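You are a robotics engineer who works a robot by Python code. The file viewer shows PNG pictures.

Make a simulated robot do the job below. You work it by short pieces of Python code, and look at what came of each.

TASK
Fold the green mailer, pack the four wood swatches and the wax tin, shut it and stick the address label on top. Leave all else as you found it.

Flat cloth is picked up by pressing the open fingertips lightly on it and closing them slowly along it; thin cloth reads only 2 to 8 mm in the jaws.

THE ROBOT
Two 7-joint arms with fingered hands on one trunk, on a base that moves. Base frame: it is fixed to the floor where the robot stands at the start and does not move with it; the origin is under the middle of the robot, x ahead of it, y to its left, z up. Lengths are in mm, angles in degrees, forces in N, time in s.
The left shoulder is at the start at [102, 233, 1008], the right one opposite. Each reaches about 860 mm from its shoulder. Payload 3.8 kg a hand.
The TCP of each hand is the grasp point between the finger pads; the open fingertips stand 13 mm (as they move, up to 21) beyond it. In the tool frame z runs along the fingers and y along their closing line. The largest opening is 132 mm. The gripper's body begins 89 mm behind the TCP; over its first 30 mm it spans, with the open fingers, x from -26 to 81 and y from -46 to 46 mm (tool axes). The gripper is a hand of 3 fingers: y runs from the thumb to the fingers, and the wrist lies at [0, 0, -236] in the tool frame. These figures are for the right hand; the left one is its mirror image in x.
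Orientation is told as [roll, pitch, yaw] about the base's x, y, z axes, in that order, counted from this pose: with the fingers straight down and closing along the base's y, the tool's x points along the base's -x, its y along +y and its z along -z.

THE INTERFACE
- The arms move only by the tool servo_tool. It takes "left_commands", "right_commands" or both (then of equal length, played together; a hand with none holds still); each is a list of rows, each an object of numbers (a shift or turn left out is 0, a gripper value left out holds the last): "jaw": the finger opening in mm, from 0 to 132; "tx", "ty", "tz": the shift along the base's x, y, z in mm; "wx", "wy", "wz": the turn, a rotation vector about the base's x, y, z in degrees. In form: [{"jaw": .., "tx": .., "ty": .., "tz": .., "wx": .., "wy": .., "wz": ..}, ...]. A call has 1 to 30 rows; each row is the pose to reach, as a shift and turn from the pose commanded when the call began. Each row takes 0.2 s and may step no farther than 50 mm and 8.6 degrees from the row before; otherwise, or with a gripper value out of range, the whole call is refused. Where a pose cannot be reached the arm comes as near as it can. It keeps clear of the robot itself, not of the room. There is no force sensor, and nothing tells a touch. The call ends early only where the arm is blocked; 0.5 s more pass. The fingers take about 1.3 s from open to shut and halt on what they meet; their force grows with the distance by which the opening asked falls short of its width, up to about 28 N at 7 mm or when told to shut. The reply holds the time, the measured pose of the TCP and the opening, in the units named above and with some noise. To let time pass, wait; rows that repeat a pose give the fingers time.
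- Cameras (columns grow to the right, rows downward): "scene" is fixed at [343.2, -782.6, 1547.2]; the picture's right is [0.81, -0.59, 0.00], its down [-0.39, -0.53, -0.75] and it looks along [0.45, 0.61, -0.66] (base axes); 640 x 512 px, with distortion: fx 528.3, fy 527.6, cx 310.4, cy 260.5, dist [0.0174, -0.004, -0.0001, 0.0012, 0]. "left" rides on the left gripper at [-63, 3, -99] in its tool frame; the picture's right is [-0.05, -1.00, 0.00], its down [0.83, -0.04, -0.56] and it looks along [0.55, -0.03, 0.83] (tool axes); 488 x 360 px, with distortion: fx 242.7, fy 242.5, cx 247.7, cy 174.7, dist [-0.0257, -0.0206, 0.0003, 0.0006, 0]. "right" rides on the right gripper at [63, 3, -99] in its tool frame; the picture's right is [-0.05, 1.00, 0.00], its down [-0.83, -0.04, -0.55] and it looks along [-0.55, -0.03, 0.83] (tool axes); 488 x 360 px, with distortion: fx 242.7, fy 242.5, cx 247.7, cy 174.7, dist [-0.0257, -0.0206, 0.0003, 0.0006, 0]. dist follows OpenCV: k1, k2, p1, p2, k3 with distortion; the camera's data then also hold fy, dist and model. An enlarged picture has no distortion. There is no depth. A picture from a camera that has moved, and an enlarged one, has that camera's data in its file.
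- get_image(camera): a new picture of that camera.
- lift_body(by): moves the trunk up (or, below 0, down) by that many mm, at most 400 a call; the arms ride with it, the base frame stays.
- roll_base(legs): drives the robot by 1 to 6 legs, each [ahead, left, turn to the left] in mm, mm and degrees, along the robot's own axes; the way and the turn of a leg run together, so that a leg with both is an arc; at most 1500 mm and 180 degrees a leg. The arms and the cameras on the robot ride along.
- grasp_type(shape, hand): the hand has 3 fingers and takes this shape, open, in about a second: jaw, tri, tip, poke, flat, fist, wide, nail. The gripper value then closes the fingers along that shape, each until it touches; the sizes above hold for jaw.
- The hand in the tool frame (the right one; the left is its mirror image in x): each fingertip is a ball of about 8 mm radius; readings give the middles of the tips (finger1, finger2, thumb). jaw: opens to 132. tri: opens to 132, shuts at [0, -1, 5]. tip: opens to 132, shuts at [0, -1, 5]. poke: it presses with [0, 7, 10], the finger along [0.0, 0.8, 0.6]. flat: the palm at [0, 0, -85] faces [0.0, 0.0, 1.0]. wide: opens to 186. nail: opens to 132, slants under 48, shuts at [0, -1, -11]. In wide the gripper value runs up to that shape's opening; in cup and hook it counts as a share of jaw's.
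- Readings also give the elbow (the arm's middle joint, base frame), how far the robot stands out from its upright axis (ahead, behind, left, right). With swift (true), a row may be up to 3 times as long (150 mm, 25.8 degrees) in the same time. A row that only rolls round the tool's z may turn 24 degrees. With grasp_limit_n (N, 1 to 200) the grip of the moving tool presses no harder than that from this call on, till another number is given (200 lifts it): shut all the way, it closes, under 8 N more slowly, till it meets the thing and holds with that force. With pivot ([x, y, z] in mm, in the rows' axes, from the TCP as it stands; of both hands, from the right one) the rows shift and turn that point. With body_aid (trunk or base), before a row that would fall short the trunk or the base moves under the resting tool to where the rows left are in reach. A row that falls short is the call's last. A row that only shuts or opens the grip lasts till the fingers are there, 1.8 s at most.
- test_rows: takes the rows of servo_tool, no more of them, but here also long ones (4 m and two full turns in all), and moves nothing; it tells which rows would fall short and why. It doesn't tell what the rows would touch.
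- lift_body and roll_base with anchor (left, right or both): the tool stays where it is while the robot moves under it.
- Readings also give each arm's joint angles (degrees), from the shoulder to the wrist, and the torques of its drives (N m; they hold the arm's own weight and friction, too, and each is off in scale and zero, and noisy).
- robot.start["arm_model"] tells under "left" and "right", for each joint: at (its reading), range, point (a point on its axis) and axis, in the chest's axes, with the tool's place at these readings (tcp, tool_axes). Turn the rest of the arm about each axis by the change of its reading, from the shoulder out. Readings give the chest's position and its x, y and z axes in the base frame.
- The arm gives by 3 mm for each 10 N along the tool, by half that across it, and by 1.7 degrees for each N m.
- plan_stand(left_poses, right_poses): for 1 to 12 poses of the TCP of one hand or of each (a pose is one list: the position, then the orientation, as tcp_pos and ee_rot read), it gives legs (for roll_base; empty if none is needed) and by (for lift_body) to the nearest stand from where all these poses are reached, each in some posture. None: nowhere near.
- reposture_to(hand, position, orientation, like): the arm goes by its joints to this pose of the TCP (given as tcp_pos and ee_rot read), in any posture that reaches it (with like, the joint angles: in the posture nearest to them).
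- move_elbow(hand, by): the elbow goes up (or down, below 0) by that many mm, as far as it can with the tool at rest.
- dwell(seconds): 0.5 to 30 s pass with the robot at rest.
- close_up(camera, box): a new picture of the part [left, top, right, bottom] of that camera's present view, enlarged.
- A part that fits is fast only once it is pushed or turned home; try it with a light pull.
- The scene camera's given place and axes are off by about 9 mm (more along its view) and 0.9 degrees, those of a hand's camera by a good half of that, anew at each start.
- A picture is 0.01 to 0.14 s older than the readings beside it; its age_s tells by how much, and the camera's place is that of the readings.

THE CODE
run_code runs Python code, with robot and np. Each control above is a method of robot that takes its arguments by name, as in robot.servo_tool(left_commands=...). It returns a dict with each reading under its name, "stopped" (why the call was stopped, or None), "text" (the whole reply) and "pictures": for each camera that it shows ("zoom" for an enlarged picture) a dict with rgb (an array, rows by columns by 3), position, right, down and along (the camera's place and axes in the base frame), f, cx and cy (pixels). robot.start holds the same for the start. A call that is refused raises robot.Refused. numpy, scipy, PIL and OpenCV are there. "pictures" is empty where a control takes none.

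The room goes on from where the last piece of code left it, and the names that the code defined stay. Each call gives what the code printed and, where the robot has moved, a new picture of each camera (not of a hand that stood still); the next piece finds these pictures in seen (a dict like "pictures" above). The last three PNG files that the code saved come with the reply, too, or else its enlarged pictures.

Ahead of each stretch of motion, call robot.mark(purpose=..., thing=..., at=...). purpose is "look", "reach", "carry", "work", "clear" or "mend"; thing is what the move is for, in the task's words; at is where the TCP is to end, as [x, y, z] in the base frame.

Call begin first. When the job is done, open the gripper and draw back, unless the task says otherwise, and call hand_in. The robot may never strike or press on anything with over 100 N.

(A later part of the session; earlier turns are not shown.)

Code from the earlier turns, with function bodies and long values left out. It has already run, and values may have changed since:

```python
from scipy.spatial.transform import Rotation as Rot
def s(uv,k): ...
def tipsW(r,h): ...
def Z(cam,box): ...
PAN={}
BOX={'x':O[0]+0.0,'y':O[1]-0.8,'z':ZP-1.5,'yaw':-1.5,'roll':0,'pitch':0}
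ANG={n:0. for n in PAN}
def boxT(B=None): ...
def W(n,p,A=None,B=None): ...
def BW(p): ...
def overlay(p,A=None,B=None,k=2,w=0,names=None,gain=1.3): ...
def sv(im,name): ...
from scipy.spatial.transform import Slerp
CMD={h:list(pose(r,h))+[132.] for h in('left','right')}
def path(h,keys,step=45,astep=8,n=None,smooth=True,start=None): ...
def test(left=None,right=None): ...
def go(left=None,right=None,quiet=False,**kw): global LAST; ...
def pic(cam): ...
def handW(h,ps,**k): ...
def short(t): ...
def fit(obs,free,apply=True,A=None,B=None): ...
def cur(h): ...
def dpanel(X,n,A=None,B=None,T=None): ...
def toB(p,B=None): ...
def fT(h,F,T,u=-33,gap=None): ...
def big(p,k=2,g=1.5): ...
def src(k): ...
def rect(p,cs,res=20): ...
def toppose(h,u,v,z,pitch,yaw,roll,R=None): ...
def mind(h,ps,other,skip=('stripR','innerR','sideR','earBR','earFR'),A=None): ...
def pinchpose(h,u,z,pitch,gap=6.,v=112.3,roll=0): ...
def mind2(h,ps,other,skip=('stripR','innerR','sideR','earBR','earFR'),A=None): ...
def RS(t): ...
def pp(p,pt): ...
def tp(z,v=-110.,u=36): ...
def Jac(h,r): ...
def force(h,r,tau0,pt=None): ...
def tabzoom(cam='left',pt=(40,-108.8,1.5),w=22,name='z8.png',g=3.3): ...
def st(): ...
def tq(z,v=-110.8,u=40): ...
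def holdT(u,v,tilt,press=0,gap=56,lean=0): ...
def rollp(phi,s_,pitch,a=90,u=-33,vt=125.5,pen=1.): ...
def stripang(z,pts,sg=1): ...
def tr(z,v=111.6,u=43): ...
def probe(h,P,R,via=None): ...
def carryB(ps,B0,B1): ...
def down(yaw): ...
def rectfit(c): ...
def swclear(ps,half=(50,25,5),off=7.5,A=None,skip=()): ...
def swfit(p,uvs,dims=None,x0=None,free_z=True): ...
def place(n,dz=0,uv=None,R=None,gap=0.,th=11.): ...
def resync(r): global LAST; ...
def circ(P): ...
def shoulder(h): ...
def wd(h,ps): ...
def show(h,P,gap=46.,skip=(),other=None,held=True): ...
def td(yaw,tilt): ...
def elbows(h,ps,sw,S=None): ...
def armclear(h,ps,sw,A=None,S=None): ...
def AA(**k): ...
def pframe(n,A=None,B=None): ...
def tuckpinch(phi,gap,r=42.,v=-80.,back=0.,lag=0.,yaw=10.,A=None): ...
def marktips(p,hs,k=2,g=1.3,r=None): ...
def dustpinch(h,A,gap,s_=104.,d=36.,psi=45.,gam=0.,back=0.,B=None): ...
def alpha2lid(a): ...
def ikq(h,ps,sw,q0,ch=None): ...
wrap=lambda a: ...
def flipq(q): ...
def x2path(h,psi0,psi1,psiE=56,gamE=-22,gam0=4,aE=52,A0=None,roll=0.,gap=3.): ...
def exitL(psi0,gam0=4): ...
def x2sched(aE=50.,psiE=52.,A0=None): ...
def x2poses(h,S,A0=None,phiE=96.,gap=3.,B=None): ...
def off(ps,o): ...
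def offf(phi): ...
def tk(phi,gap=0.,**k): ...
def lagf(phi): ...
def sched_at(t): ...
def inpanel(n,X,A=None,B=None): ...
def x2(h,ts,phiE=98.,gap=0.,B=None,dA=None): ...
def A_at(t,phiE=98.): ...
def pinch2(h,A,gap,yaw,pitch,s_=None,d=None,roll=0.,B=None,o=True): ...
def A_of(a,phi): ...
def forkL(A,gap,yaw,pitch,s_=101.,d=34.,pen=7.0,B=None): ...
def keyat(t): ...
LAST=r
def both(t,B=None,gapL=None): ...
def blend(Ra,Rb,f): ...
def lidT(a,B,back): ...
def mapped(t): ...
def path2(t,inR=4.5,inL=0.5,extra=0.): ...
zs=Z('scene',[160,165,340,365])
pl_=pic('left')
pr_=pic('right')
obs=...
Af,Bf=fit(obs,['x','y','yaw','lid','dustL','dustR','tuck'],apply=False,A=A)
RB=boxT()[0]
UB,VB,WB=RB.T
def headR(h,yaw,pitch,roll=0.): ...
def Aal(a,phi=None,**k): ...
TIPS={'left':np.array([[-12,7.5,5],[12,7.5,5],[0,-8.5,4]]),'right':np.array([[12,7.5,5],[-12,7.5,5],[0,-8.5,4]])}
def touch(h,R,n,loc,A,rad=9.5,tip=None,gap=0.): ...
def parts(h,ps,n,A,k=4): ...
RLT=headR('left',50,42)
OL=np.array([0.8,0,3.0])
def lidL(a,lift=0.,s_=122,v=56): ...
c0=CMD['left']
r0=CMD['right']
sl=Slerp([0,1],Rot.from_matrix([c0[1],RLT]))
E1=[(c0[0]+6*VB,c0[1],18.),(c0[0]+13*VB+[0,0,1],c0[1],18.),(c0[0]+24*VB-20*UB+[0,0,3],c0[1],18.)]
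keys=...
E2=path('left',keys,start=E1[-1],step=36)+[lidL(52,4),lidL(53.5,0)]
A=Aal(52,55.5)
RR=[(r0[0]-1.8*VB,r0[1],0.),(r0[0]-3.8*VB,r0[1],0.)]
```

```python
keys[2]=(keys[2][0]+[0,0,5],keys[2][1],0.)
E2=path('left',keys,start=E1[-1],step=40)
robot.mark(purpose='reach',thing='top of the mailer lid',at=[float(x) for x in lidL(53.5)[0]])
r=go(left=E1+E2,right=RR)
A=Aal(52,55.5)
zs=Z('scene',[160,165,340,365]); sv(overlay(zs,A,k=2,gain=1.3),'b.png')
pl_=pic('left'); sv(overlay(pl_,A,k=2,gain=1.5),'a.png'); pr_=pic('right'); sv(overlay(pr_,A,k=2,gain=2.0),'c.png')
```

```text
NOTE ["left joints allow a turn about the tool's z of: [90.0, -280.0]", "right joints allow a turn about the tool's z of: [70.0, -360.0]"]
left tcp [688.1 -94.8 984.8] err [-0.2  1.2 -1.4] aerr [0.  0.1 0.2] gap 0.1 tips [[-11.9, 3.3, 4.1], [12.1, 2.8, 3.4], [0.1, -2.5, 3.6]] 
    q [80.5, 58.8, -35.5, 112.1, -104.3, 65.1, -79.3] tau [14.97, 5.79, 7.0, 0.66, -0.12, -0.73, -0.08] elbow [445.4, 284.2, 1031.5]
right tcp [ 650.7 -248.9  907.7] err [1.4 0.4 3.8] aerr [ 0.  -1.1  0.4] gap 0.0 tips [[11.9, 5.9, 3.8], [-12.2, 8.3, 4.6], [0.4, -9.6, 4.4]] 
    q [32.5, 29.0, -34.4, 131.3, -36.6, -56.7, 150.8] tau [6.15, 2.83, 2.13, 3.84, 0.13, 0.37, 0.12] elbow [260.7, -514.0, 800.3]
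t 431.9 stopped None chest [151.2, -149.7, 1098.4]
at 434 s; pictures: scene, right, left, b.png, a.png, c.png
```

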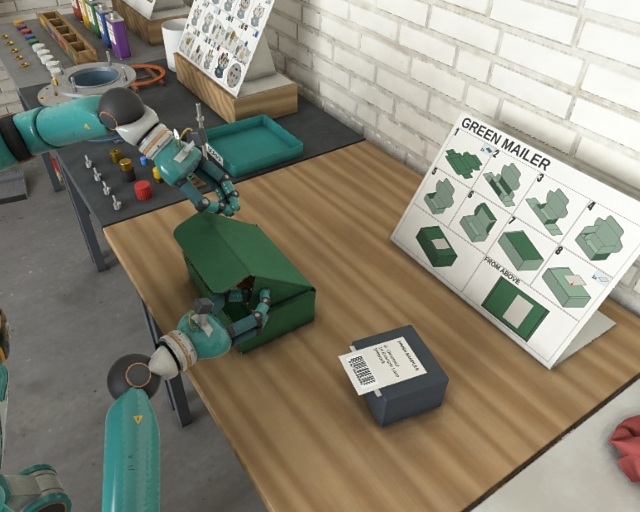

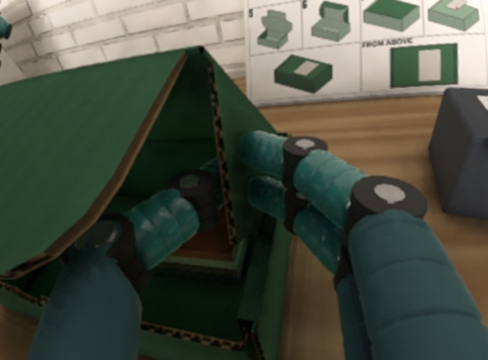

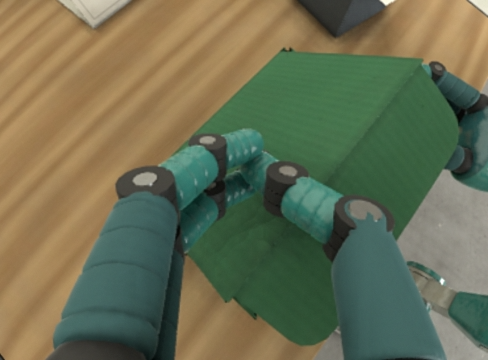

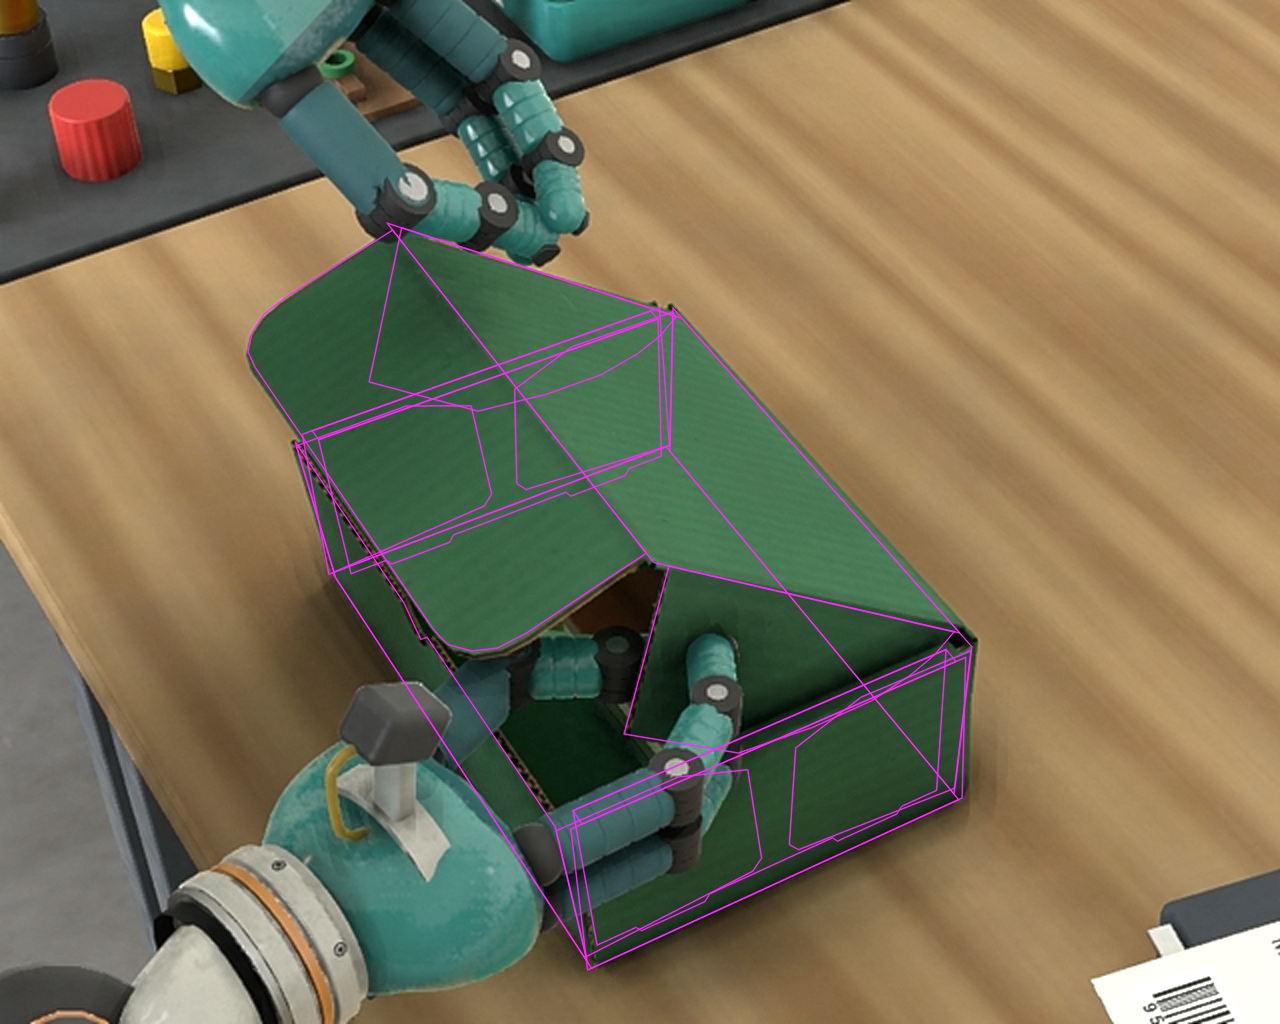

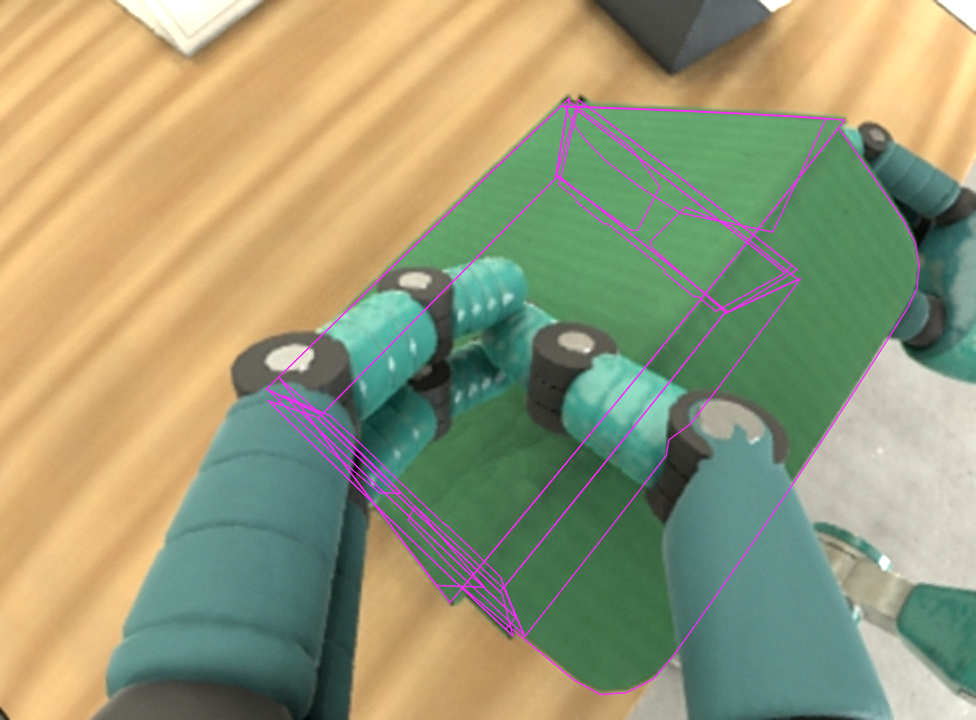

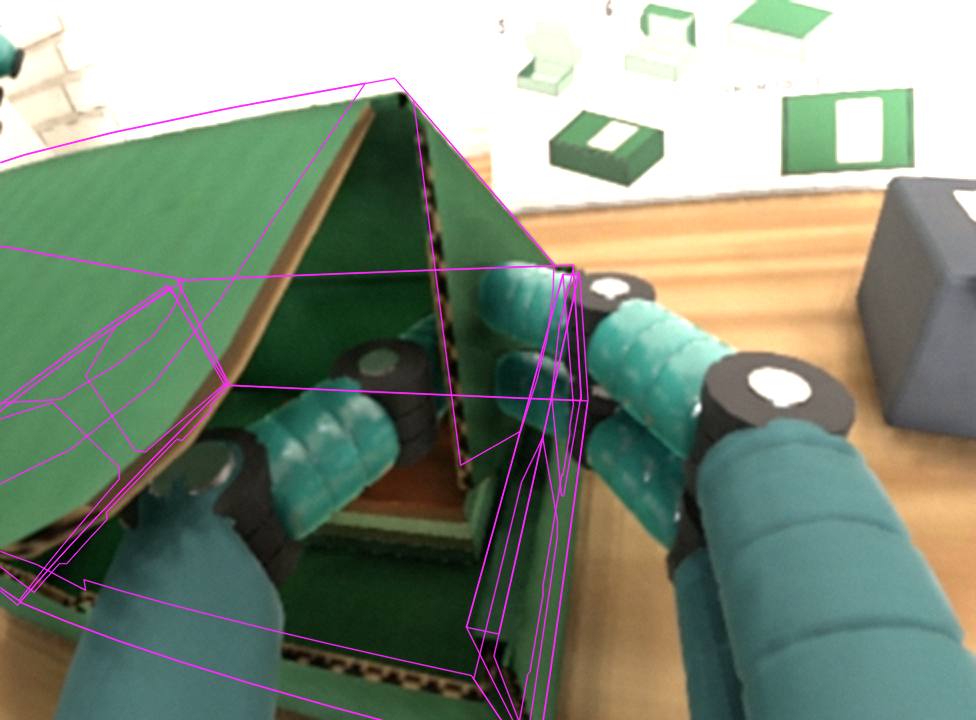

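```python
TIPS={'left':np.array([[-12,3,4],[12,3,3.6],[0,-2.5,3.6]]),'right':np.array([[12,3,4],[-12,3,3.8],[0,-2.5,3.6]])}
OL=np.array([0.3,-1,1.5]); OR=np.array([0,0,0.])
RRT=headR('right',12,10)
def tuckR(a,phi,r_=54.,lift=0.,v=2.,R=None):
    ps,i=touch('right',RRT if R is None else R,'tuck',(293.5+r_,v),Aal(a,phi),rad=9.5+lift,tip=1); return off(ps,OR)
r0=CMD['right']; base0=r0[0]+[0,0,4]
Ry25=headR('right',24,2)
F1=[(base0,r0[1],16.),(base0-16*UB-2*VB+[0,0,1],r0[1],16.)]
keys=[(base0-36*UB-14*VB+[0,0,2],blend(r0[1],Ry25,0.5),16.),(base0-38*UB-40*VB+[0,0,16],Ry25,8.),(base0-36*UB-40*VB+[0,0,58],headR('right',24,0),0.),(base0-42*UB+10*VB+[0,0,76],headR('right',18,2),0.),tuckR(54,55.5,57,12)]
F2=path('right',keys,start=F1[-1],step=34)
A=Aal(54,55.5); Lq=lidL(54); Lq=(Lq[0]-OL,Lq[1],1.)
for p in F1+F2:
    q=(p[0],p[1],max(p[2],1.)); print(p[0].round(),round(p[2]),round(wd('right',q)),mind2('right',q,Lq,skip=(),A=A))
sch=[(54,55.5,57),(54,64,56),(54.5,73,55),(55,82,54),(55.5,90,53),(56,97,52),(57,103,51),(60,103,51),(63,103,51),(66,103,50)]
for a,phi,r_ in sch:
    p=tuckR(a,phi,r_); A=Aal(a,phi); Lq=lidL(a); Lq=(Lq[0]-OL,Lq[1],1.)
    print(a,phi,p[0].round(),round(wd('right',p)),parts('right',p,'tuck',A,3),mind2('right',(p[0],p[1],1.),Lq,skip=('tuck',),A=A)[:2],'tip',toB(W('tuck',np.array([361,0,0.]),A).reshape(3)).round(1))
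print(toB(W('front',np.array([-148,50,0.])).reshape(3)))
print(short(test(right=F1+F2+[tuckR(*x) for x in sch])))
```

```text
[ 649. -249.  908.] 16 309 [(-2.4, 'dustR/th.3'), (10.7, 'tuck/th.10'), (11.0, 'stripR/f2.1')]
[ 633. -250.  909.] 16 296 [(-0.4, 'dustR/th.1'), (9.9, 'tuck/th.8'), (12.6, 'stripR/f2tip')]
[ 611. -265.  911.] 14 271 [(10.5, 'dustR/thtip'), (21.1, 'tuck/th.6'), (24.9, 'stripR/f2tip')]
[ 608. -286.  932.] 6 256 [(29.7, 'dustR/thtip'), (31.4, 'tuck/thtip'), (40.3, 'lid/thtip')]
[ 610. -286.  966.] 0 242 [(32.3, 'tuck/thtip'), (33.2, 'lid/thtip'), (36.3, 'dustR/thtip')]
[ 609. -261.  980.] 0 237 [(21.4, 'tuck/thtip'), (24.7, 'lid/f2tip'), (28.4, 'dustR/f2tip')]
[ 608. -225.  984.] 0 247 [(10.0, 'tuck/f2tip'), (19.9, 'lid/f2tip'), (27.5, 'dustR/f2tip')]
[ 603. -194.  983.] 0 260 [(11.8, 'tuck/f2tip'), (26.9, 'lid/f2tip'), (48.7, 'dustR/f2tip')]
[ 595. -162.  980.] 0 278 [(12.6, 'tuck/f2tip'), (36.7, 'lid/f2tip'), (57.5, 'O:th.7/thtip')]
[ 585. -130.  973.] 0 300 [(10.5, 'tuck/f2tip'), (41.2, 'O:th.7/thtip'), (49.3, 'lid/f2tip')]
54 55.5 [ 589. -131.  962.] 306 [('f2tip', -1.5), ('f2.1', 1.3), ('f2.2', 5.0)] [(43.2, 'lid/f1tip'), (43.3, 'O:th.7/thtip')] tip [-100.9   -0.   136.2]
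54 64 [ 592. -131.  954.] 309 [('f2tip', -1.8), ('f2.1', 1.9), ('f2.2', 6.5)] [(38.6, 'lid/f1tip'), (45.9, 'O:th.7/thtip')] tip [-96.8  -0.  127.1]
54.5 73 [ 596. -131.  945.] 314 [('f2tip', -2.1), ('f2.1', 2.5), ('f2.2', 8.0)] [(33.7, 'lid/f1tip'), (49.0, 'O:th.7/thtip')] tip [-91.5   0.  116.7]
55 82 [ 601. -132.  937.] 319 [('f2tip', -2.3), ('f2.1', 3.0), ('thtip', 6.8)] [(29.0, 'lid/f1tip'), (41.6, 'front/f2tip')] tip [-84.8   0.  107.3]
55.5 90 [ 606. -132.  931.] 324 [('f2tip', -2.5), ('f2.1', 3.3), ('thtip', 5.4)] [(25.0, 'lid/f1tip'), (35.4, 'front/f2tip')] tip [-77.7   0.  100. ]
56 97 [ 611. -133.  926.] 329 [('f2tip', -2.6), ('f2.1', 3.5), ('thtip', 4.1)] [(21.8, 'lid/f1tip'), (30.8, 'front/f2.1')] tip [-70.8   0.   94.5]
57 103 [ 616. -133.  921.] 333 [('f2tip', -2.7), ('f1tip', 1.5), ('thtip', 2.7)] [(19.2, 'lid/f1tip'), (26.5, 'front/f2.1')] tip [-64.6   0.   89.1]
60 103 [ 614. -133.  913.] 335 [('f2tip', -2.8), ('f1tip', 0.3), ('thtip', 2.1)] [(18.5, 'front/f2.1'), (18.6, 'lid/f1tip')] tip [-65.3   0.   81.5]
63 103 [ 613. -133.  906.] 338 [('f2tip', -2.8), ('f1tip', -1.0), ('thtip', 1.5)] [(10.5, 'front/f2.1'), (18.2, 'lid/f1tip')] tip [-65.5  -0.   73.8]
66 103 [ 612. -133.  899.] 340 [('f2tip', -2.8), ('f1tip', -2.3), ('thtip', 0.9)] [(3.6, 'front/f2.1'), (16.9, 'lid/f1tip')] tip [-65.3   0.   66.2]
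[-80.   50.   73.3]
right hand would fall short: row 5, 6, 7, 8, 9, 10, 11, 12, 13, 14, 15, 16, 17, 18, 19, 20 (row 5: joint 4 at its end (1 is at the shoulder); short by 10.0 mm and 0.0 degrees; another posture of the arm reaches the last pose; with body_aid the robot looks for
at 436 s; pictures: scene
```

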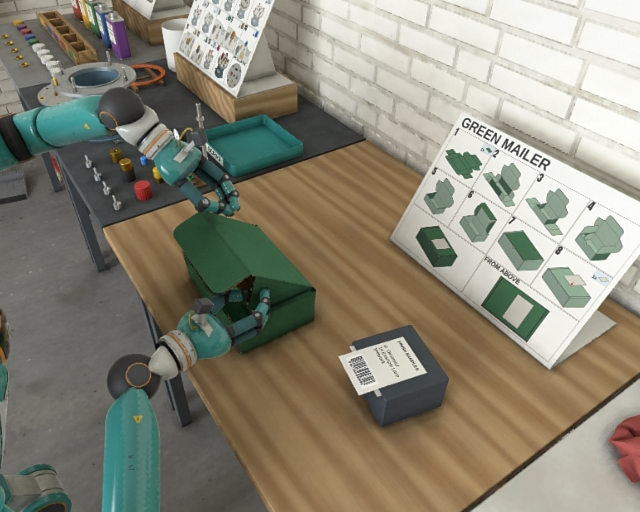

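```python
RRT=headR('right',15,9)
F1=[(base0,r0[1],20.),(base0-16*UB-1*VB+[0,0,1],headR('right',15,3),20.)]
keys=[(base0-34*UB-14*VB+[0,0,3],headR('right',22,2),18.),(base0-30*UB-38*VB+[0,0,22],headR('right',30,0),8.),(base0-22*UB-36*VB+[0,0,62],headR('right',34,-2),0.),(base0-24*UB+15*VB+[0,0,84],headR('right',28,0),0.),(base0-48*UB+75*VB+[0,0,80],headR('right',19,4),0.),tuckR(54,55.5,57,12)]
F2=path('right',keys,start=F1[-1],step=36)
A=Aal(54,55.5); Lq=lidL(54); Lq=(Lq[0]-OL,Lq[1],1.)
for p in F1+F2:
    q=(p[0],p[1],max(p[2],1.)); print(p[0].round(),round(p[2]),round(wd('right',q)),mind2('right',q,Lq,skip=(),A=A))
print(short(test(right=F1+F2+[tuckR(*x) for x in sch])))
```

```text
[ 649. -249.  908.] 20 309 [(-0.4, 'dustR/th.3'), (10.5, 'tuck/th.10'), (11.5, 'stripR/f2tip')]
[ 633. -249.  909.] 20 295 [(2.4, 'dustR/th.1'), (14.0, 'tuck/th.8'), (14.9, 'stripR/f2tip')]
[ 614. -262.  911.] 17 276 [(7.9, 'dustR/thtip'), (20.2, 'tuck/th.5'), (23.8, 'stripR/f2tip')]
[ 616. -285.  930.] 8 273 [(23.8, 'dustR/thtip'), (30.5, 'tuck/thtip'), (36.4, 'lid/thtip')]
[ 624. -284.  966.] 1 269 [(24.7, 'lid/thtip'), (26.7, 'dustR/thtip'), (27.8, 'tuck/thtip')]
[ 626. -262.  986.] 0 258 [(18.1, 'lid/f2tip'), (20.5, 'dustR/f2tip'), (21.5, 'tuck/thtip')]
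[ 626. -224.  992.] 0 258 [(11.0, 'tuck/f2tip'), (11.6, 'lid/f2tip'), (20.8, 'dustR/f2tip')]
[ 616. -190.  990.] 0 264 [(13.6, 'tuck/f2tip'), (18.2, 'lid/f2tip'), (47.1, 'dustR/f2tip')]
[ 603. -159.  985.] 0 277 [(15.0, 'tuck/f2tip'), (30.6, 'lid/f2tip'), (50.4, 'O:th.7/thtip')]
[ 585. -131.  973.] 0 293 [(10.5, 'tuck/f2tip'), (41.7, 'O:th.7/thtip'), (49.0, 'lid/f2tip')]
every row is in reach
at 438 s; pictures: scene
```

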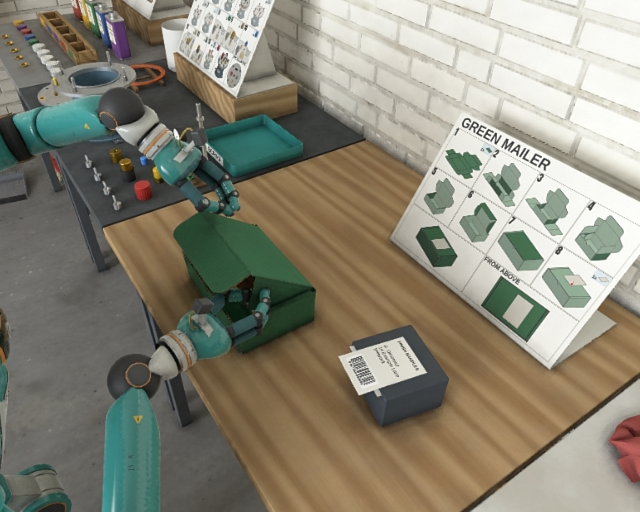

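```python
TL0=np.array(LAST['left_joint torques'])
robot.mark(purpose='reach',thing='tuck flap of the mailer lid',at=[float(x) for x in F2[-1][0]])
r=go(left=[lidL(53,5),lidL(55),lidL(55)],right=[tuple(r0)]*2+F1+F2)
print(force('left',r,TL0)[0])
A=Aal(54,55.5)
zs=Z('scene',[150,165,330,365]); sv(overlay(zs,A,k=2,gain=1.3),'b.png')
pl_=pic('left'); sv(overlay(pl_,A,k=2,gain=1.5),'a.png'); pr_=pic('right'); sv(overlay(pr_,A,k=2,gain=1.6),'c.png')
```

```text
NOTE ["left joints allow a turn about the tool's z of: [90.0, -280.0]", "right joints allow a turn about the tool's z of: [60.0, -360.0]"]
left tcp [675.2 -94.7 962.8] err [-1.7 -0.8 -1.9] aerr [0.  0.1 0.1] gap 0.1 tips [[-12.1, 3.3, 5.4], [12.5, 2.4, 4.7], [-0.2, -3.5, 3.7]] 
    q [77.0, 59.7, -35.8, 115.2, -106.6, 63.2, -78.2] tau [12.91, 5.71, 7.52, 1.29, -0.25, -0.83, 0.04] elbow [436.6, 293.9, 1021.1]
right tcp [ 583.9 -131.8  974.1] err [-1.2 -1.2  0.7] aerr [ 0.2 -0.3 -0.1] gap 0.0 tips [[12.3, 1.6, 3.7], [-12.3, 3.2, 4.4], [0.3, -4.9, 2.5]] 
    q [50.9, 11.2, -50.5, 136.2, -38.4, -91.0, 132.6] tau [7.72, -1.67, 2.37, 3.4, -0.26, 0.46, 0.03] elbow [340.7, -392.8, 807.9]
t 441.0 stopped None chest [151.6, -149.9, 1098.3]
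[ 2.2 -1.2  0.8]
at 443 s; pictures: scene, right, left, b.png, a.png, c.png
```

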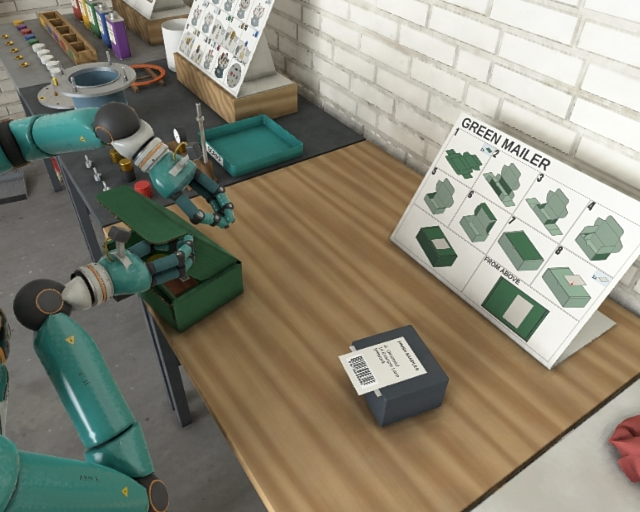

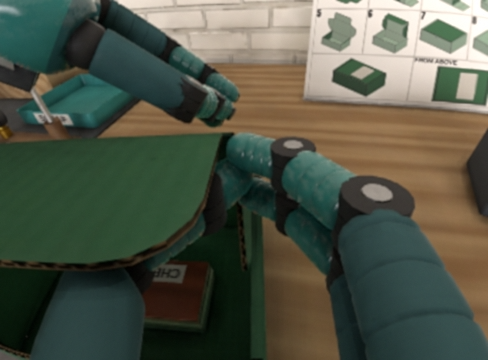

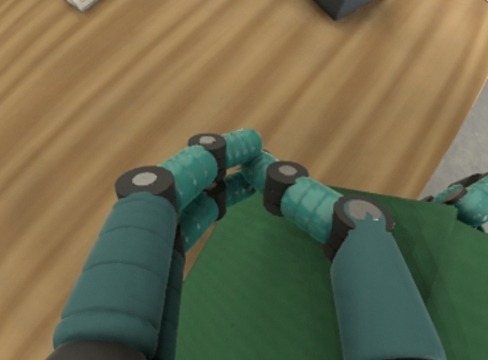

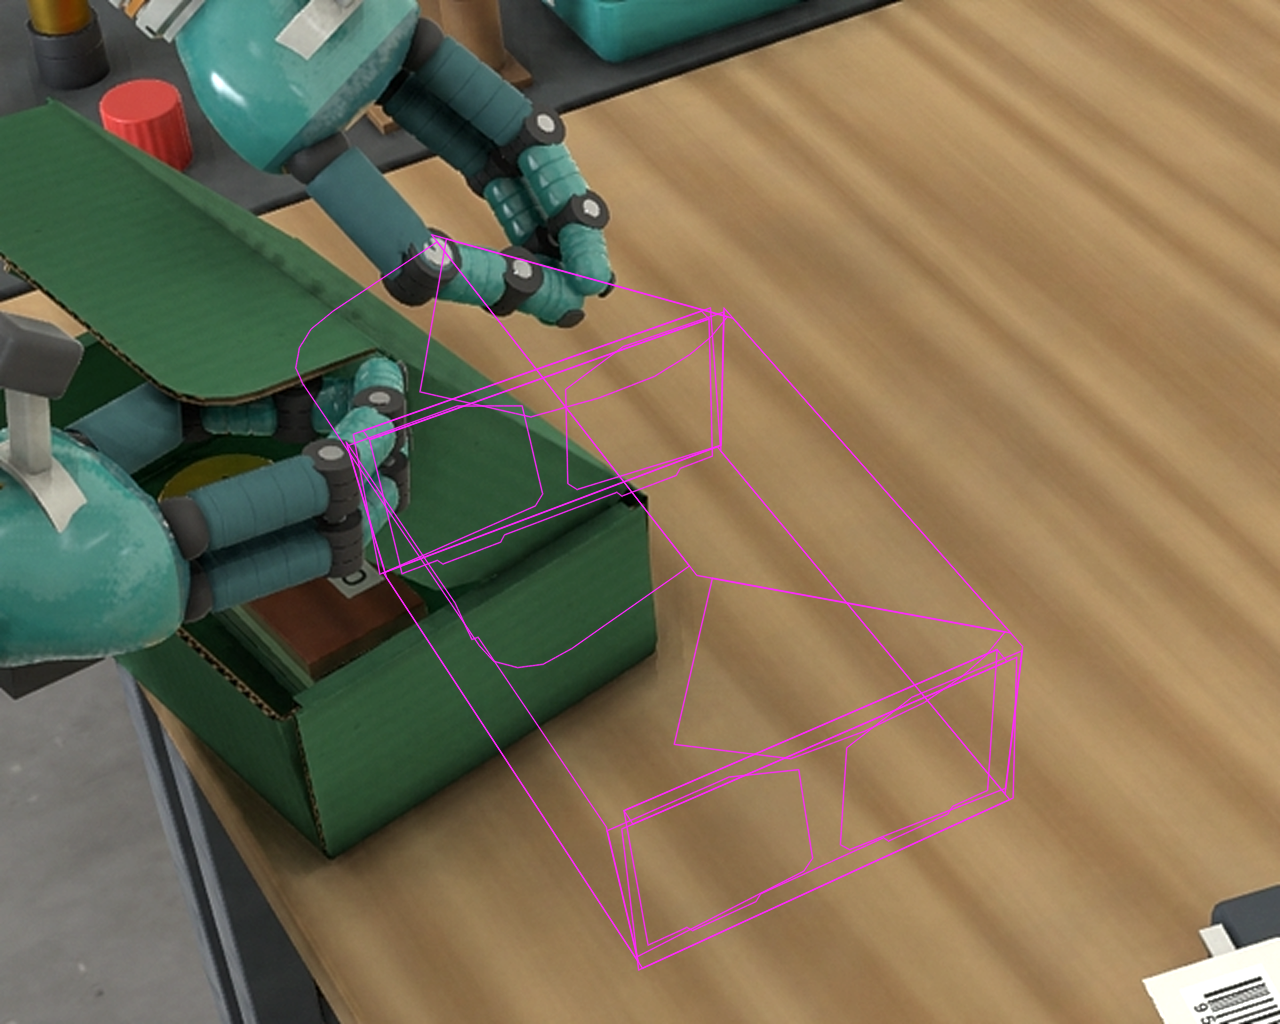

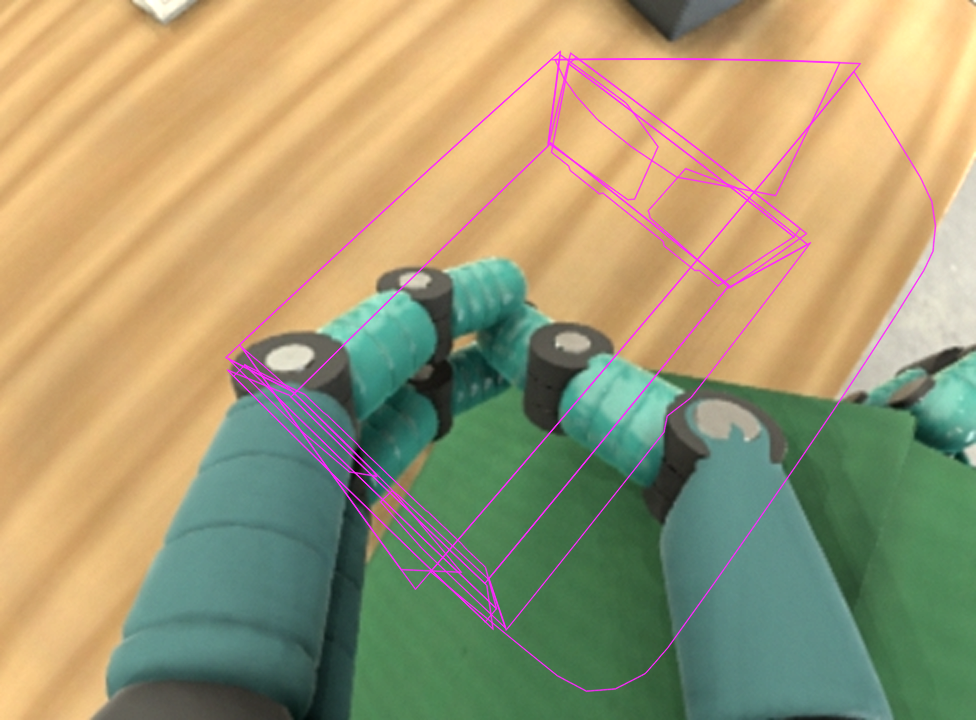

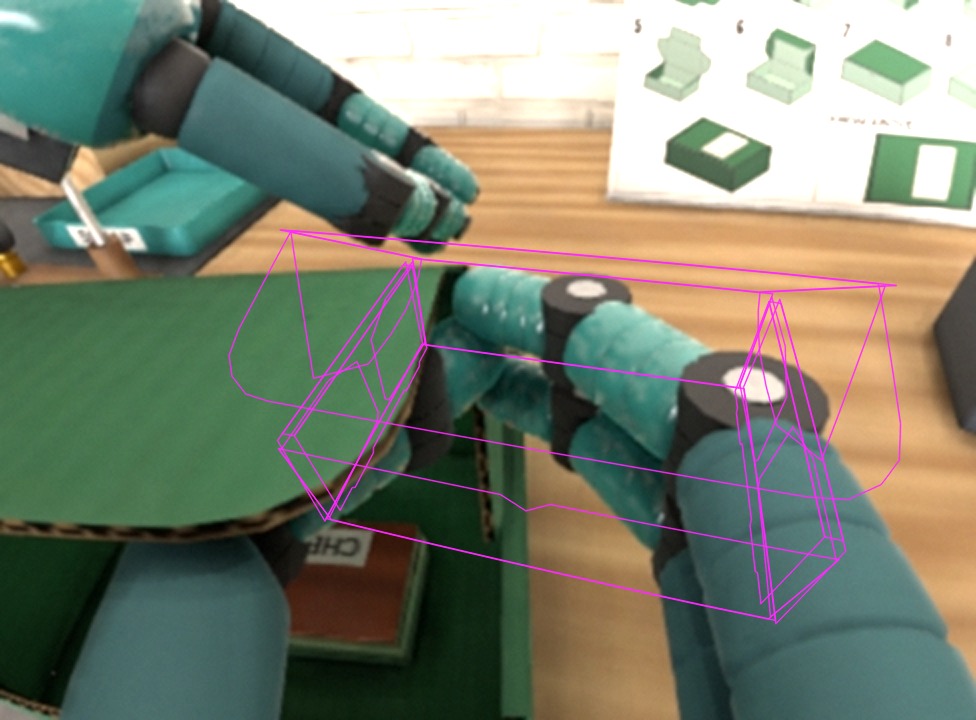

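```python
zs=Z('scene',[85,170,275,345]); sv(big(zs,2,1.4),'a.png')
zs2=Z('scene',[140,215,250,335]); sv(big(zs2,2,1.6),'b.png')
pr_=pic('right'); sv(big(pr_,2,1.8),'c.png'); pl_=pic('left')
```

```text
at 448 s; pictures: a.png, b.png, c.png
```

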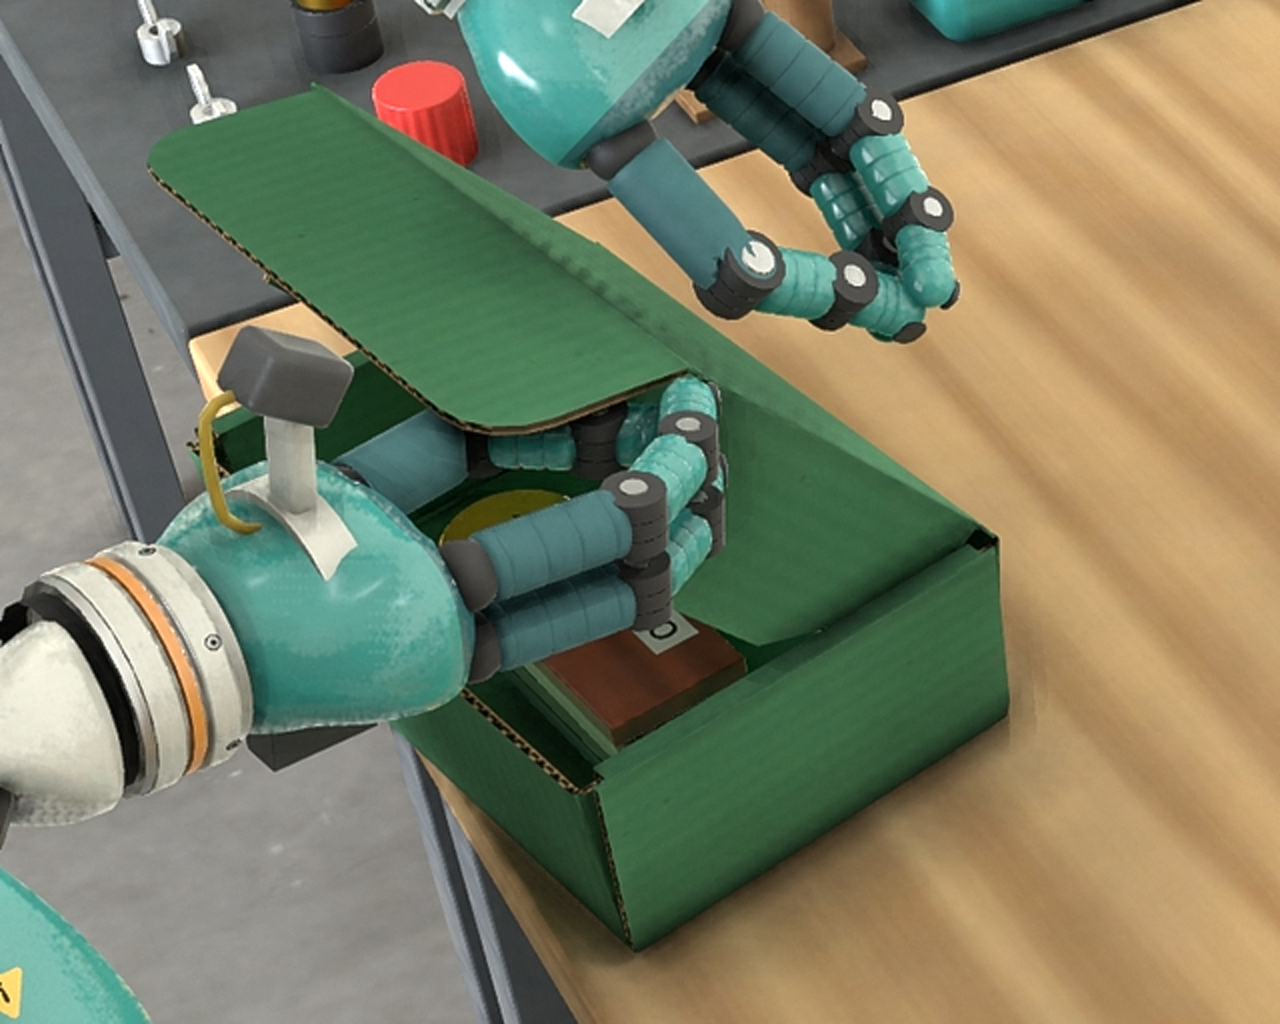

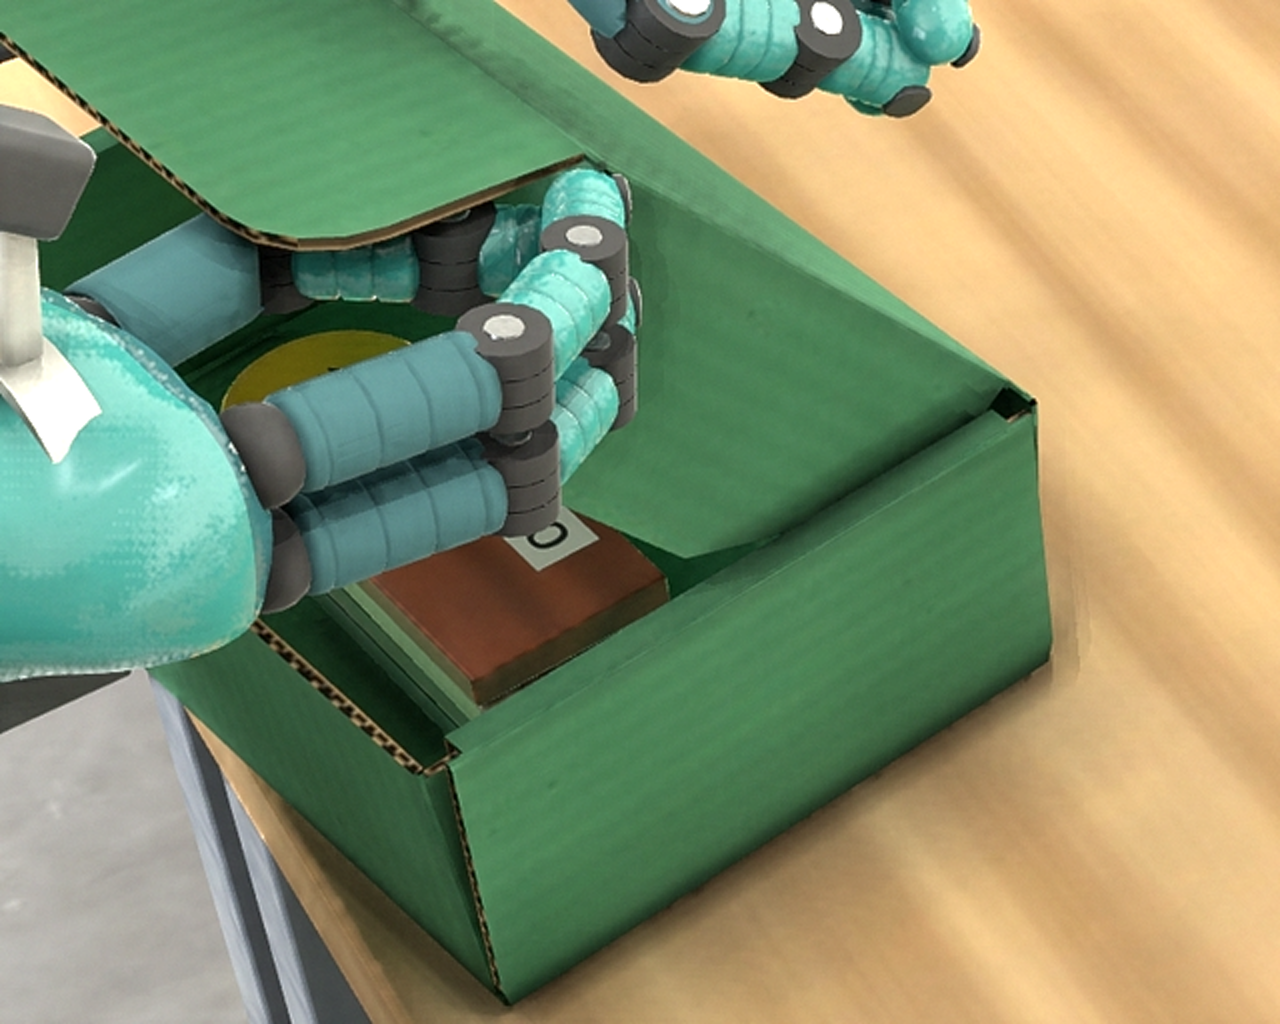

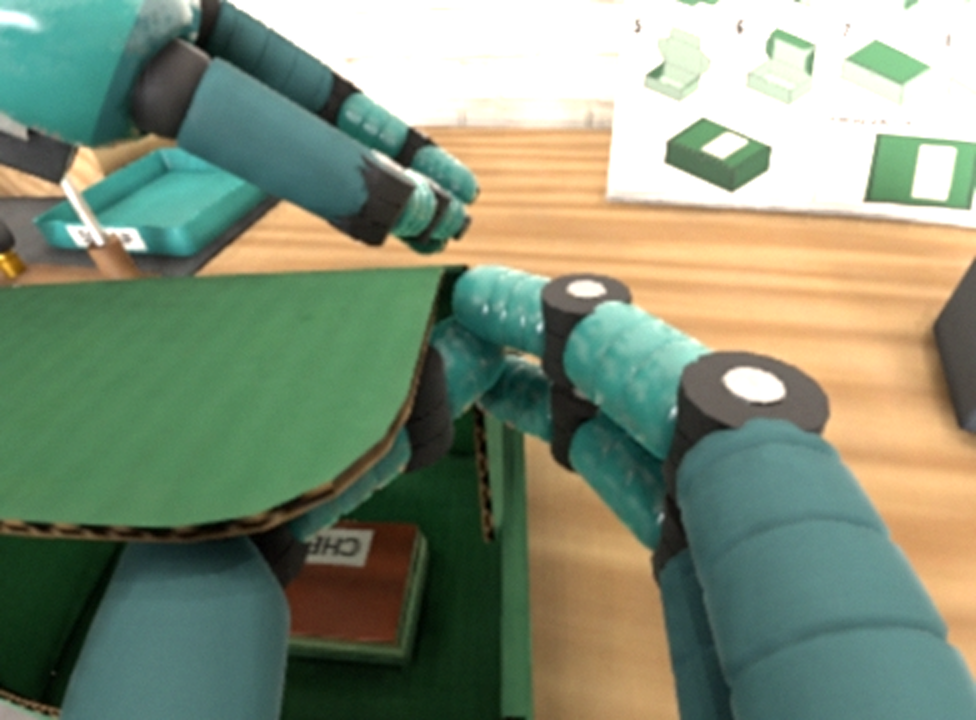

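```python
obs=[('base',(-74.5,-115.5,0),zs,s((636,946),2)),('base',(74.5,-115.5,0),zs,s((1008,710),2)),('back',(148,-112.3,0),zs,s((997,538),2)),('front',(-148,-112.3,0),zs,s((580,792),2)),('front',(-148,112.3,0),zs,s((192,445),2)),
('lid',(293.5,104.5,0),zs,s((316,88),2)),('dustR',(212,-168,0),zs,s((758,643),2)),('tuck',[(361,76,0),(361,-76,0)],zs,s((300,298),2)),('tuck',[(361,76,0),(361,-76,0)],zs,s((400,384),2)),
('lid',(293.5,-104.5,0),pr_,s((466,270),2)),('dustR',(264,-168,0),pr_,s((489,540),2)),('lid',(293.5,-104.5,0),pl_,s((914,420),2))]
B0_=dict(BOX); B0_.update(x=610,y=-30,yaw=8)
Af,Bf=fit(obs,['x','y','yaw','lid','dustR','tuck','back','front'],apply=False,A=Aal(36,55),B=B0_)
print('alpha',Af['lid']+Af['back']-90)
BOX.update(Bf); ANG.update(Af); ANG['dustL']=88.; RB=boxT()[0]; UB,VB,WB=RB.T
print('corners',[BW([u,v,0]).round().tolist() for u,v in((-75,-116),(-75,116),(75,116),(75,-116))],'edge x at those y',[round(520+0.055*(BW([u,v,0])[1]+90)) for u,v in((-75,-116),(-75,116))])
print('stack',BW([3,-35,0]),'tin',BW([3,54,0]))
print('R tips in box',[toB(t).round(1).tolist() for t in tipsW(LAST,'right')],'in dustR',np.round(inpanel('dustR',tipsW(LAST,'right'))-[148,-104.5,0],1).tolist())
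print(mind2('right',cur('right'),None,skip=()),mind2('left',cur('left'),None,skip=()))
sv(overlay(zs,k=2,gain=1.4),'a.png'); sv(overlay(pr_,k=2,gain=1.8),'c.png'); sv(overlay(pl_,k=2,gain=1.5),'b.png')
```

```text
{'x': 595.6, 'y': -19.8, 'yaw': 8.1, 'lid': 42.8, 'dustR': 87.5, 'tuck': 39.8, 'back': 86.7, 'front': 84.8} res mm [1.7 1.2 1.1 0.9 0.9 1.4 1.4 0.3 0.3 1.7 3.8 2.3]
alpha 39.49687758365593
corners [[538.0, -145.0, 801.0], [505.0, 84.0, 801.0], [653.0, 106.0, 801.0], [686.0, -124.0, 801.0]] edge x at those y [517, 530]
stack [603.5 -54.  800.9] tin [590.9  34.1 800.9]
R tips in box [[-21.9, -110.7, 184.8], [-24.9, -112.3, 160.4], [-25.1, -104.2, 173.1]] in dustR [[150.0, -7.1, -5.9], [133.0, -25.0, -6.7], [143.0, -16.7, 1.0]]
[(-3.1, 'dustR/f2tip'), (0.9, 'tuck/f1.1'), (1.2, 'lid/f1tip')] [(21.2, 'tuck/body'), (21.3, 'lid/body'), (37.5, 'dustR/f2tip')]
at 448 s; pictures: a.png, c.png, b.png
```

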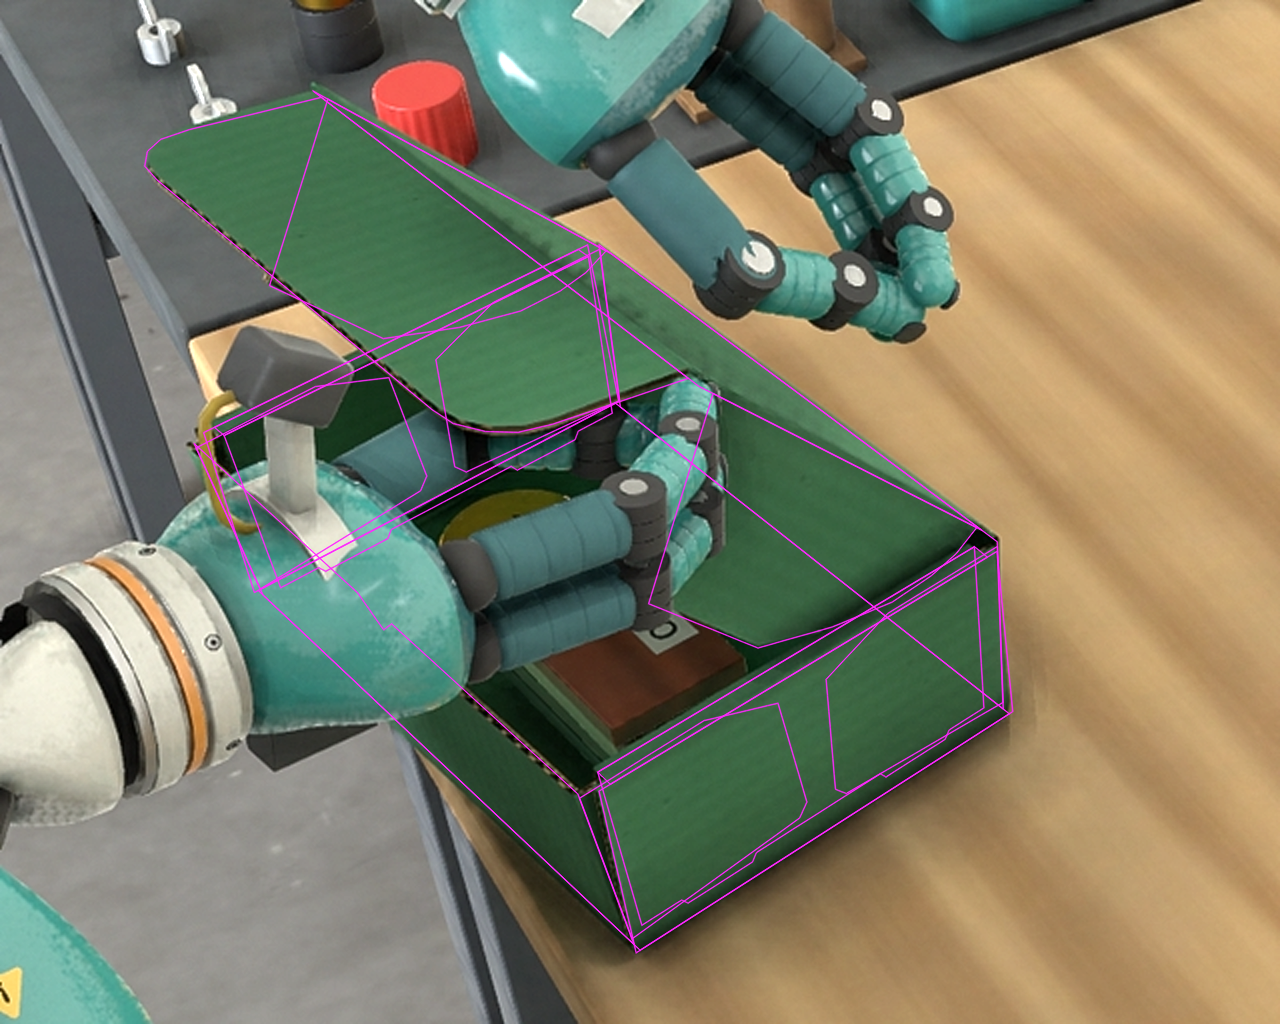

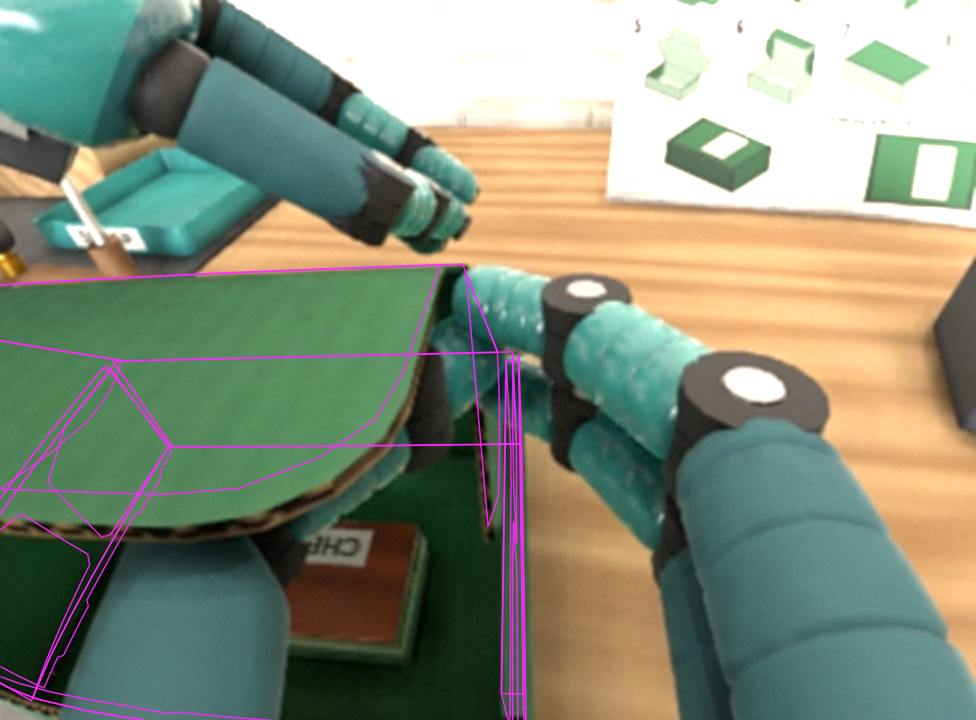

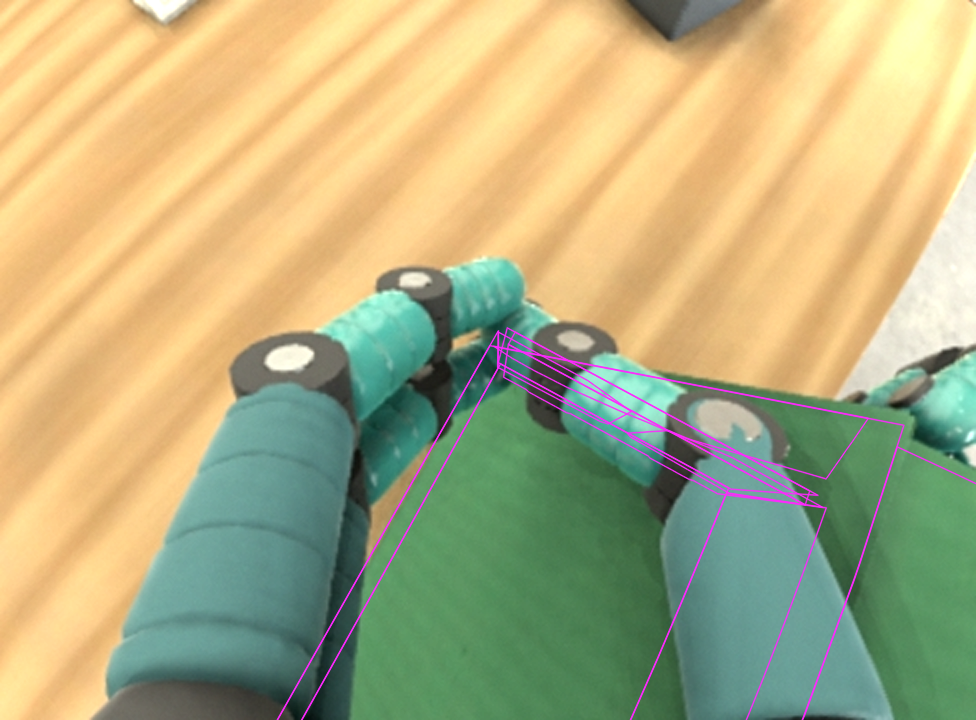

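```python
r0=CMD['right']; c0=CMD['left']
RRa=[(r0[0]-8*UB-2*VB-[0,0,8],r0[1],0.),(r0[0]-20*UB-3*VB-[0,0,20],r0[1],0.),(r0[0]-30*UB-2*VB-[0,0,34],r0[1],0.)]
LLa=[(c0[0]+[20,5,28],c0[1],0.),(c0[0]+[45,28,55],c0[1],0.),(c0[0]+[65,60,72],c0[1],0.)]
for p,q in zip(RRa,LLa): print(round(wd('right',p)),mind2('right',p,None,skip=()),mind2('left',q,p,skip=())[:1])
for dx in(20,45,70):
    p=(RRa[-1][0]-[dx,0,0],r0[1],0.); q=(LLa[-1][0]-[dx,0,0],c0[1],0.); print(dx,mind2('right',p,None,skip=(),A=AA(tuck=56))[:2],mind2('left',q,p,skip=())[:1])
t=short(test(left=LLa,right=RRa)); print(t)
```

```text
284 [(-1.6, 'dustR/f2tip'), (6.4, 'tuck/f1.1'), (9.7, 'lid/f1tip')] [(58.2, 'lid/body')]
279 [(2.4, 'dustR/f2tip'), (18.6, 'tuck/f1.1'), (26.1, 'lid/f1tip')] [(96.3, 'lid/body')]
279 [(3.8, 'dustR/f2tip'), (32.9, 'tuck/f1.1'), (42.4, 'lid/f1tip')] [(124.8, 'lid/body')]
20 [(21.6, 'tuck/f1.1'), (23.0, 'dustR/f2tip')] [(112.8, 'lid/body')]
45 [(28.6, 'tuck/f1tip'), (47.4, 'front/f2tip')] [(96.6, 'lid/th.7')]
70 [(43.6, 'tuck/f1tip'), (59.3, 'front/f2tip')] [(80.8, 'lid/f2tip')]
right hand would fall short: row 2, 3 (row 2: the arm would meet the robot's body; short by 10.0 mm and 0.0 degrees; the last pose is in reach with the trunk moved by 50.0 mm; with body_aid the robot looks for a place from which the rows are in reach)
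at 450 s; pictures: scene
```

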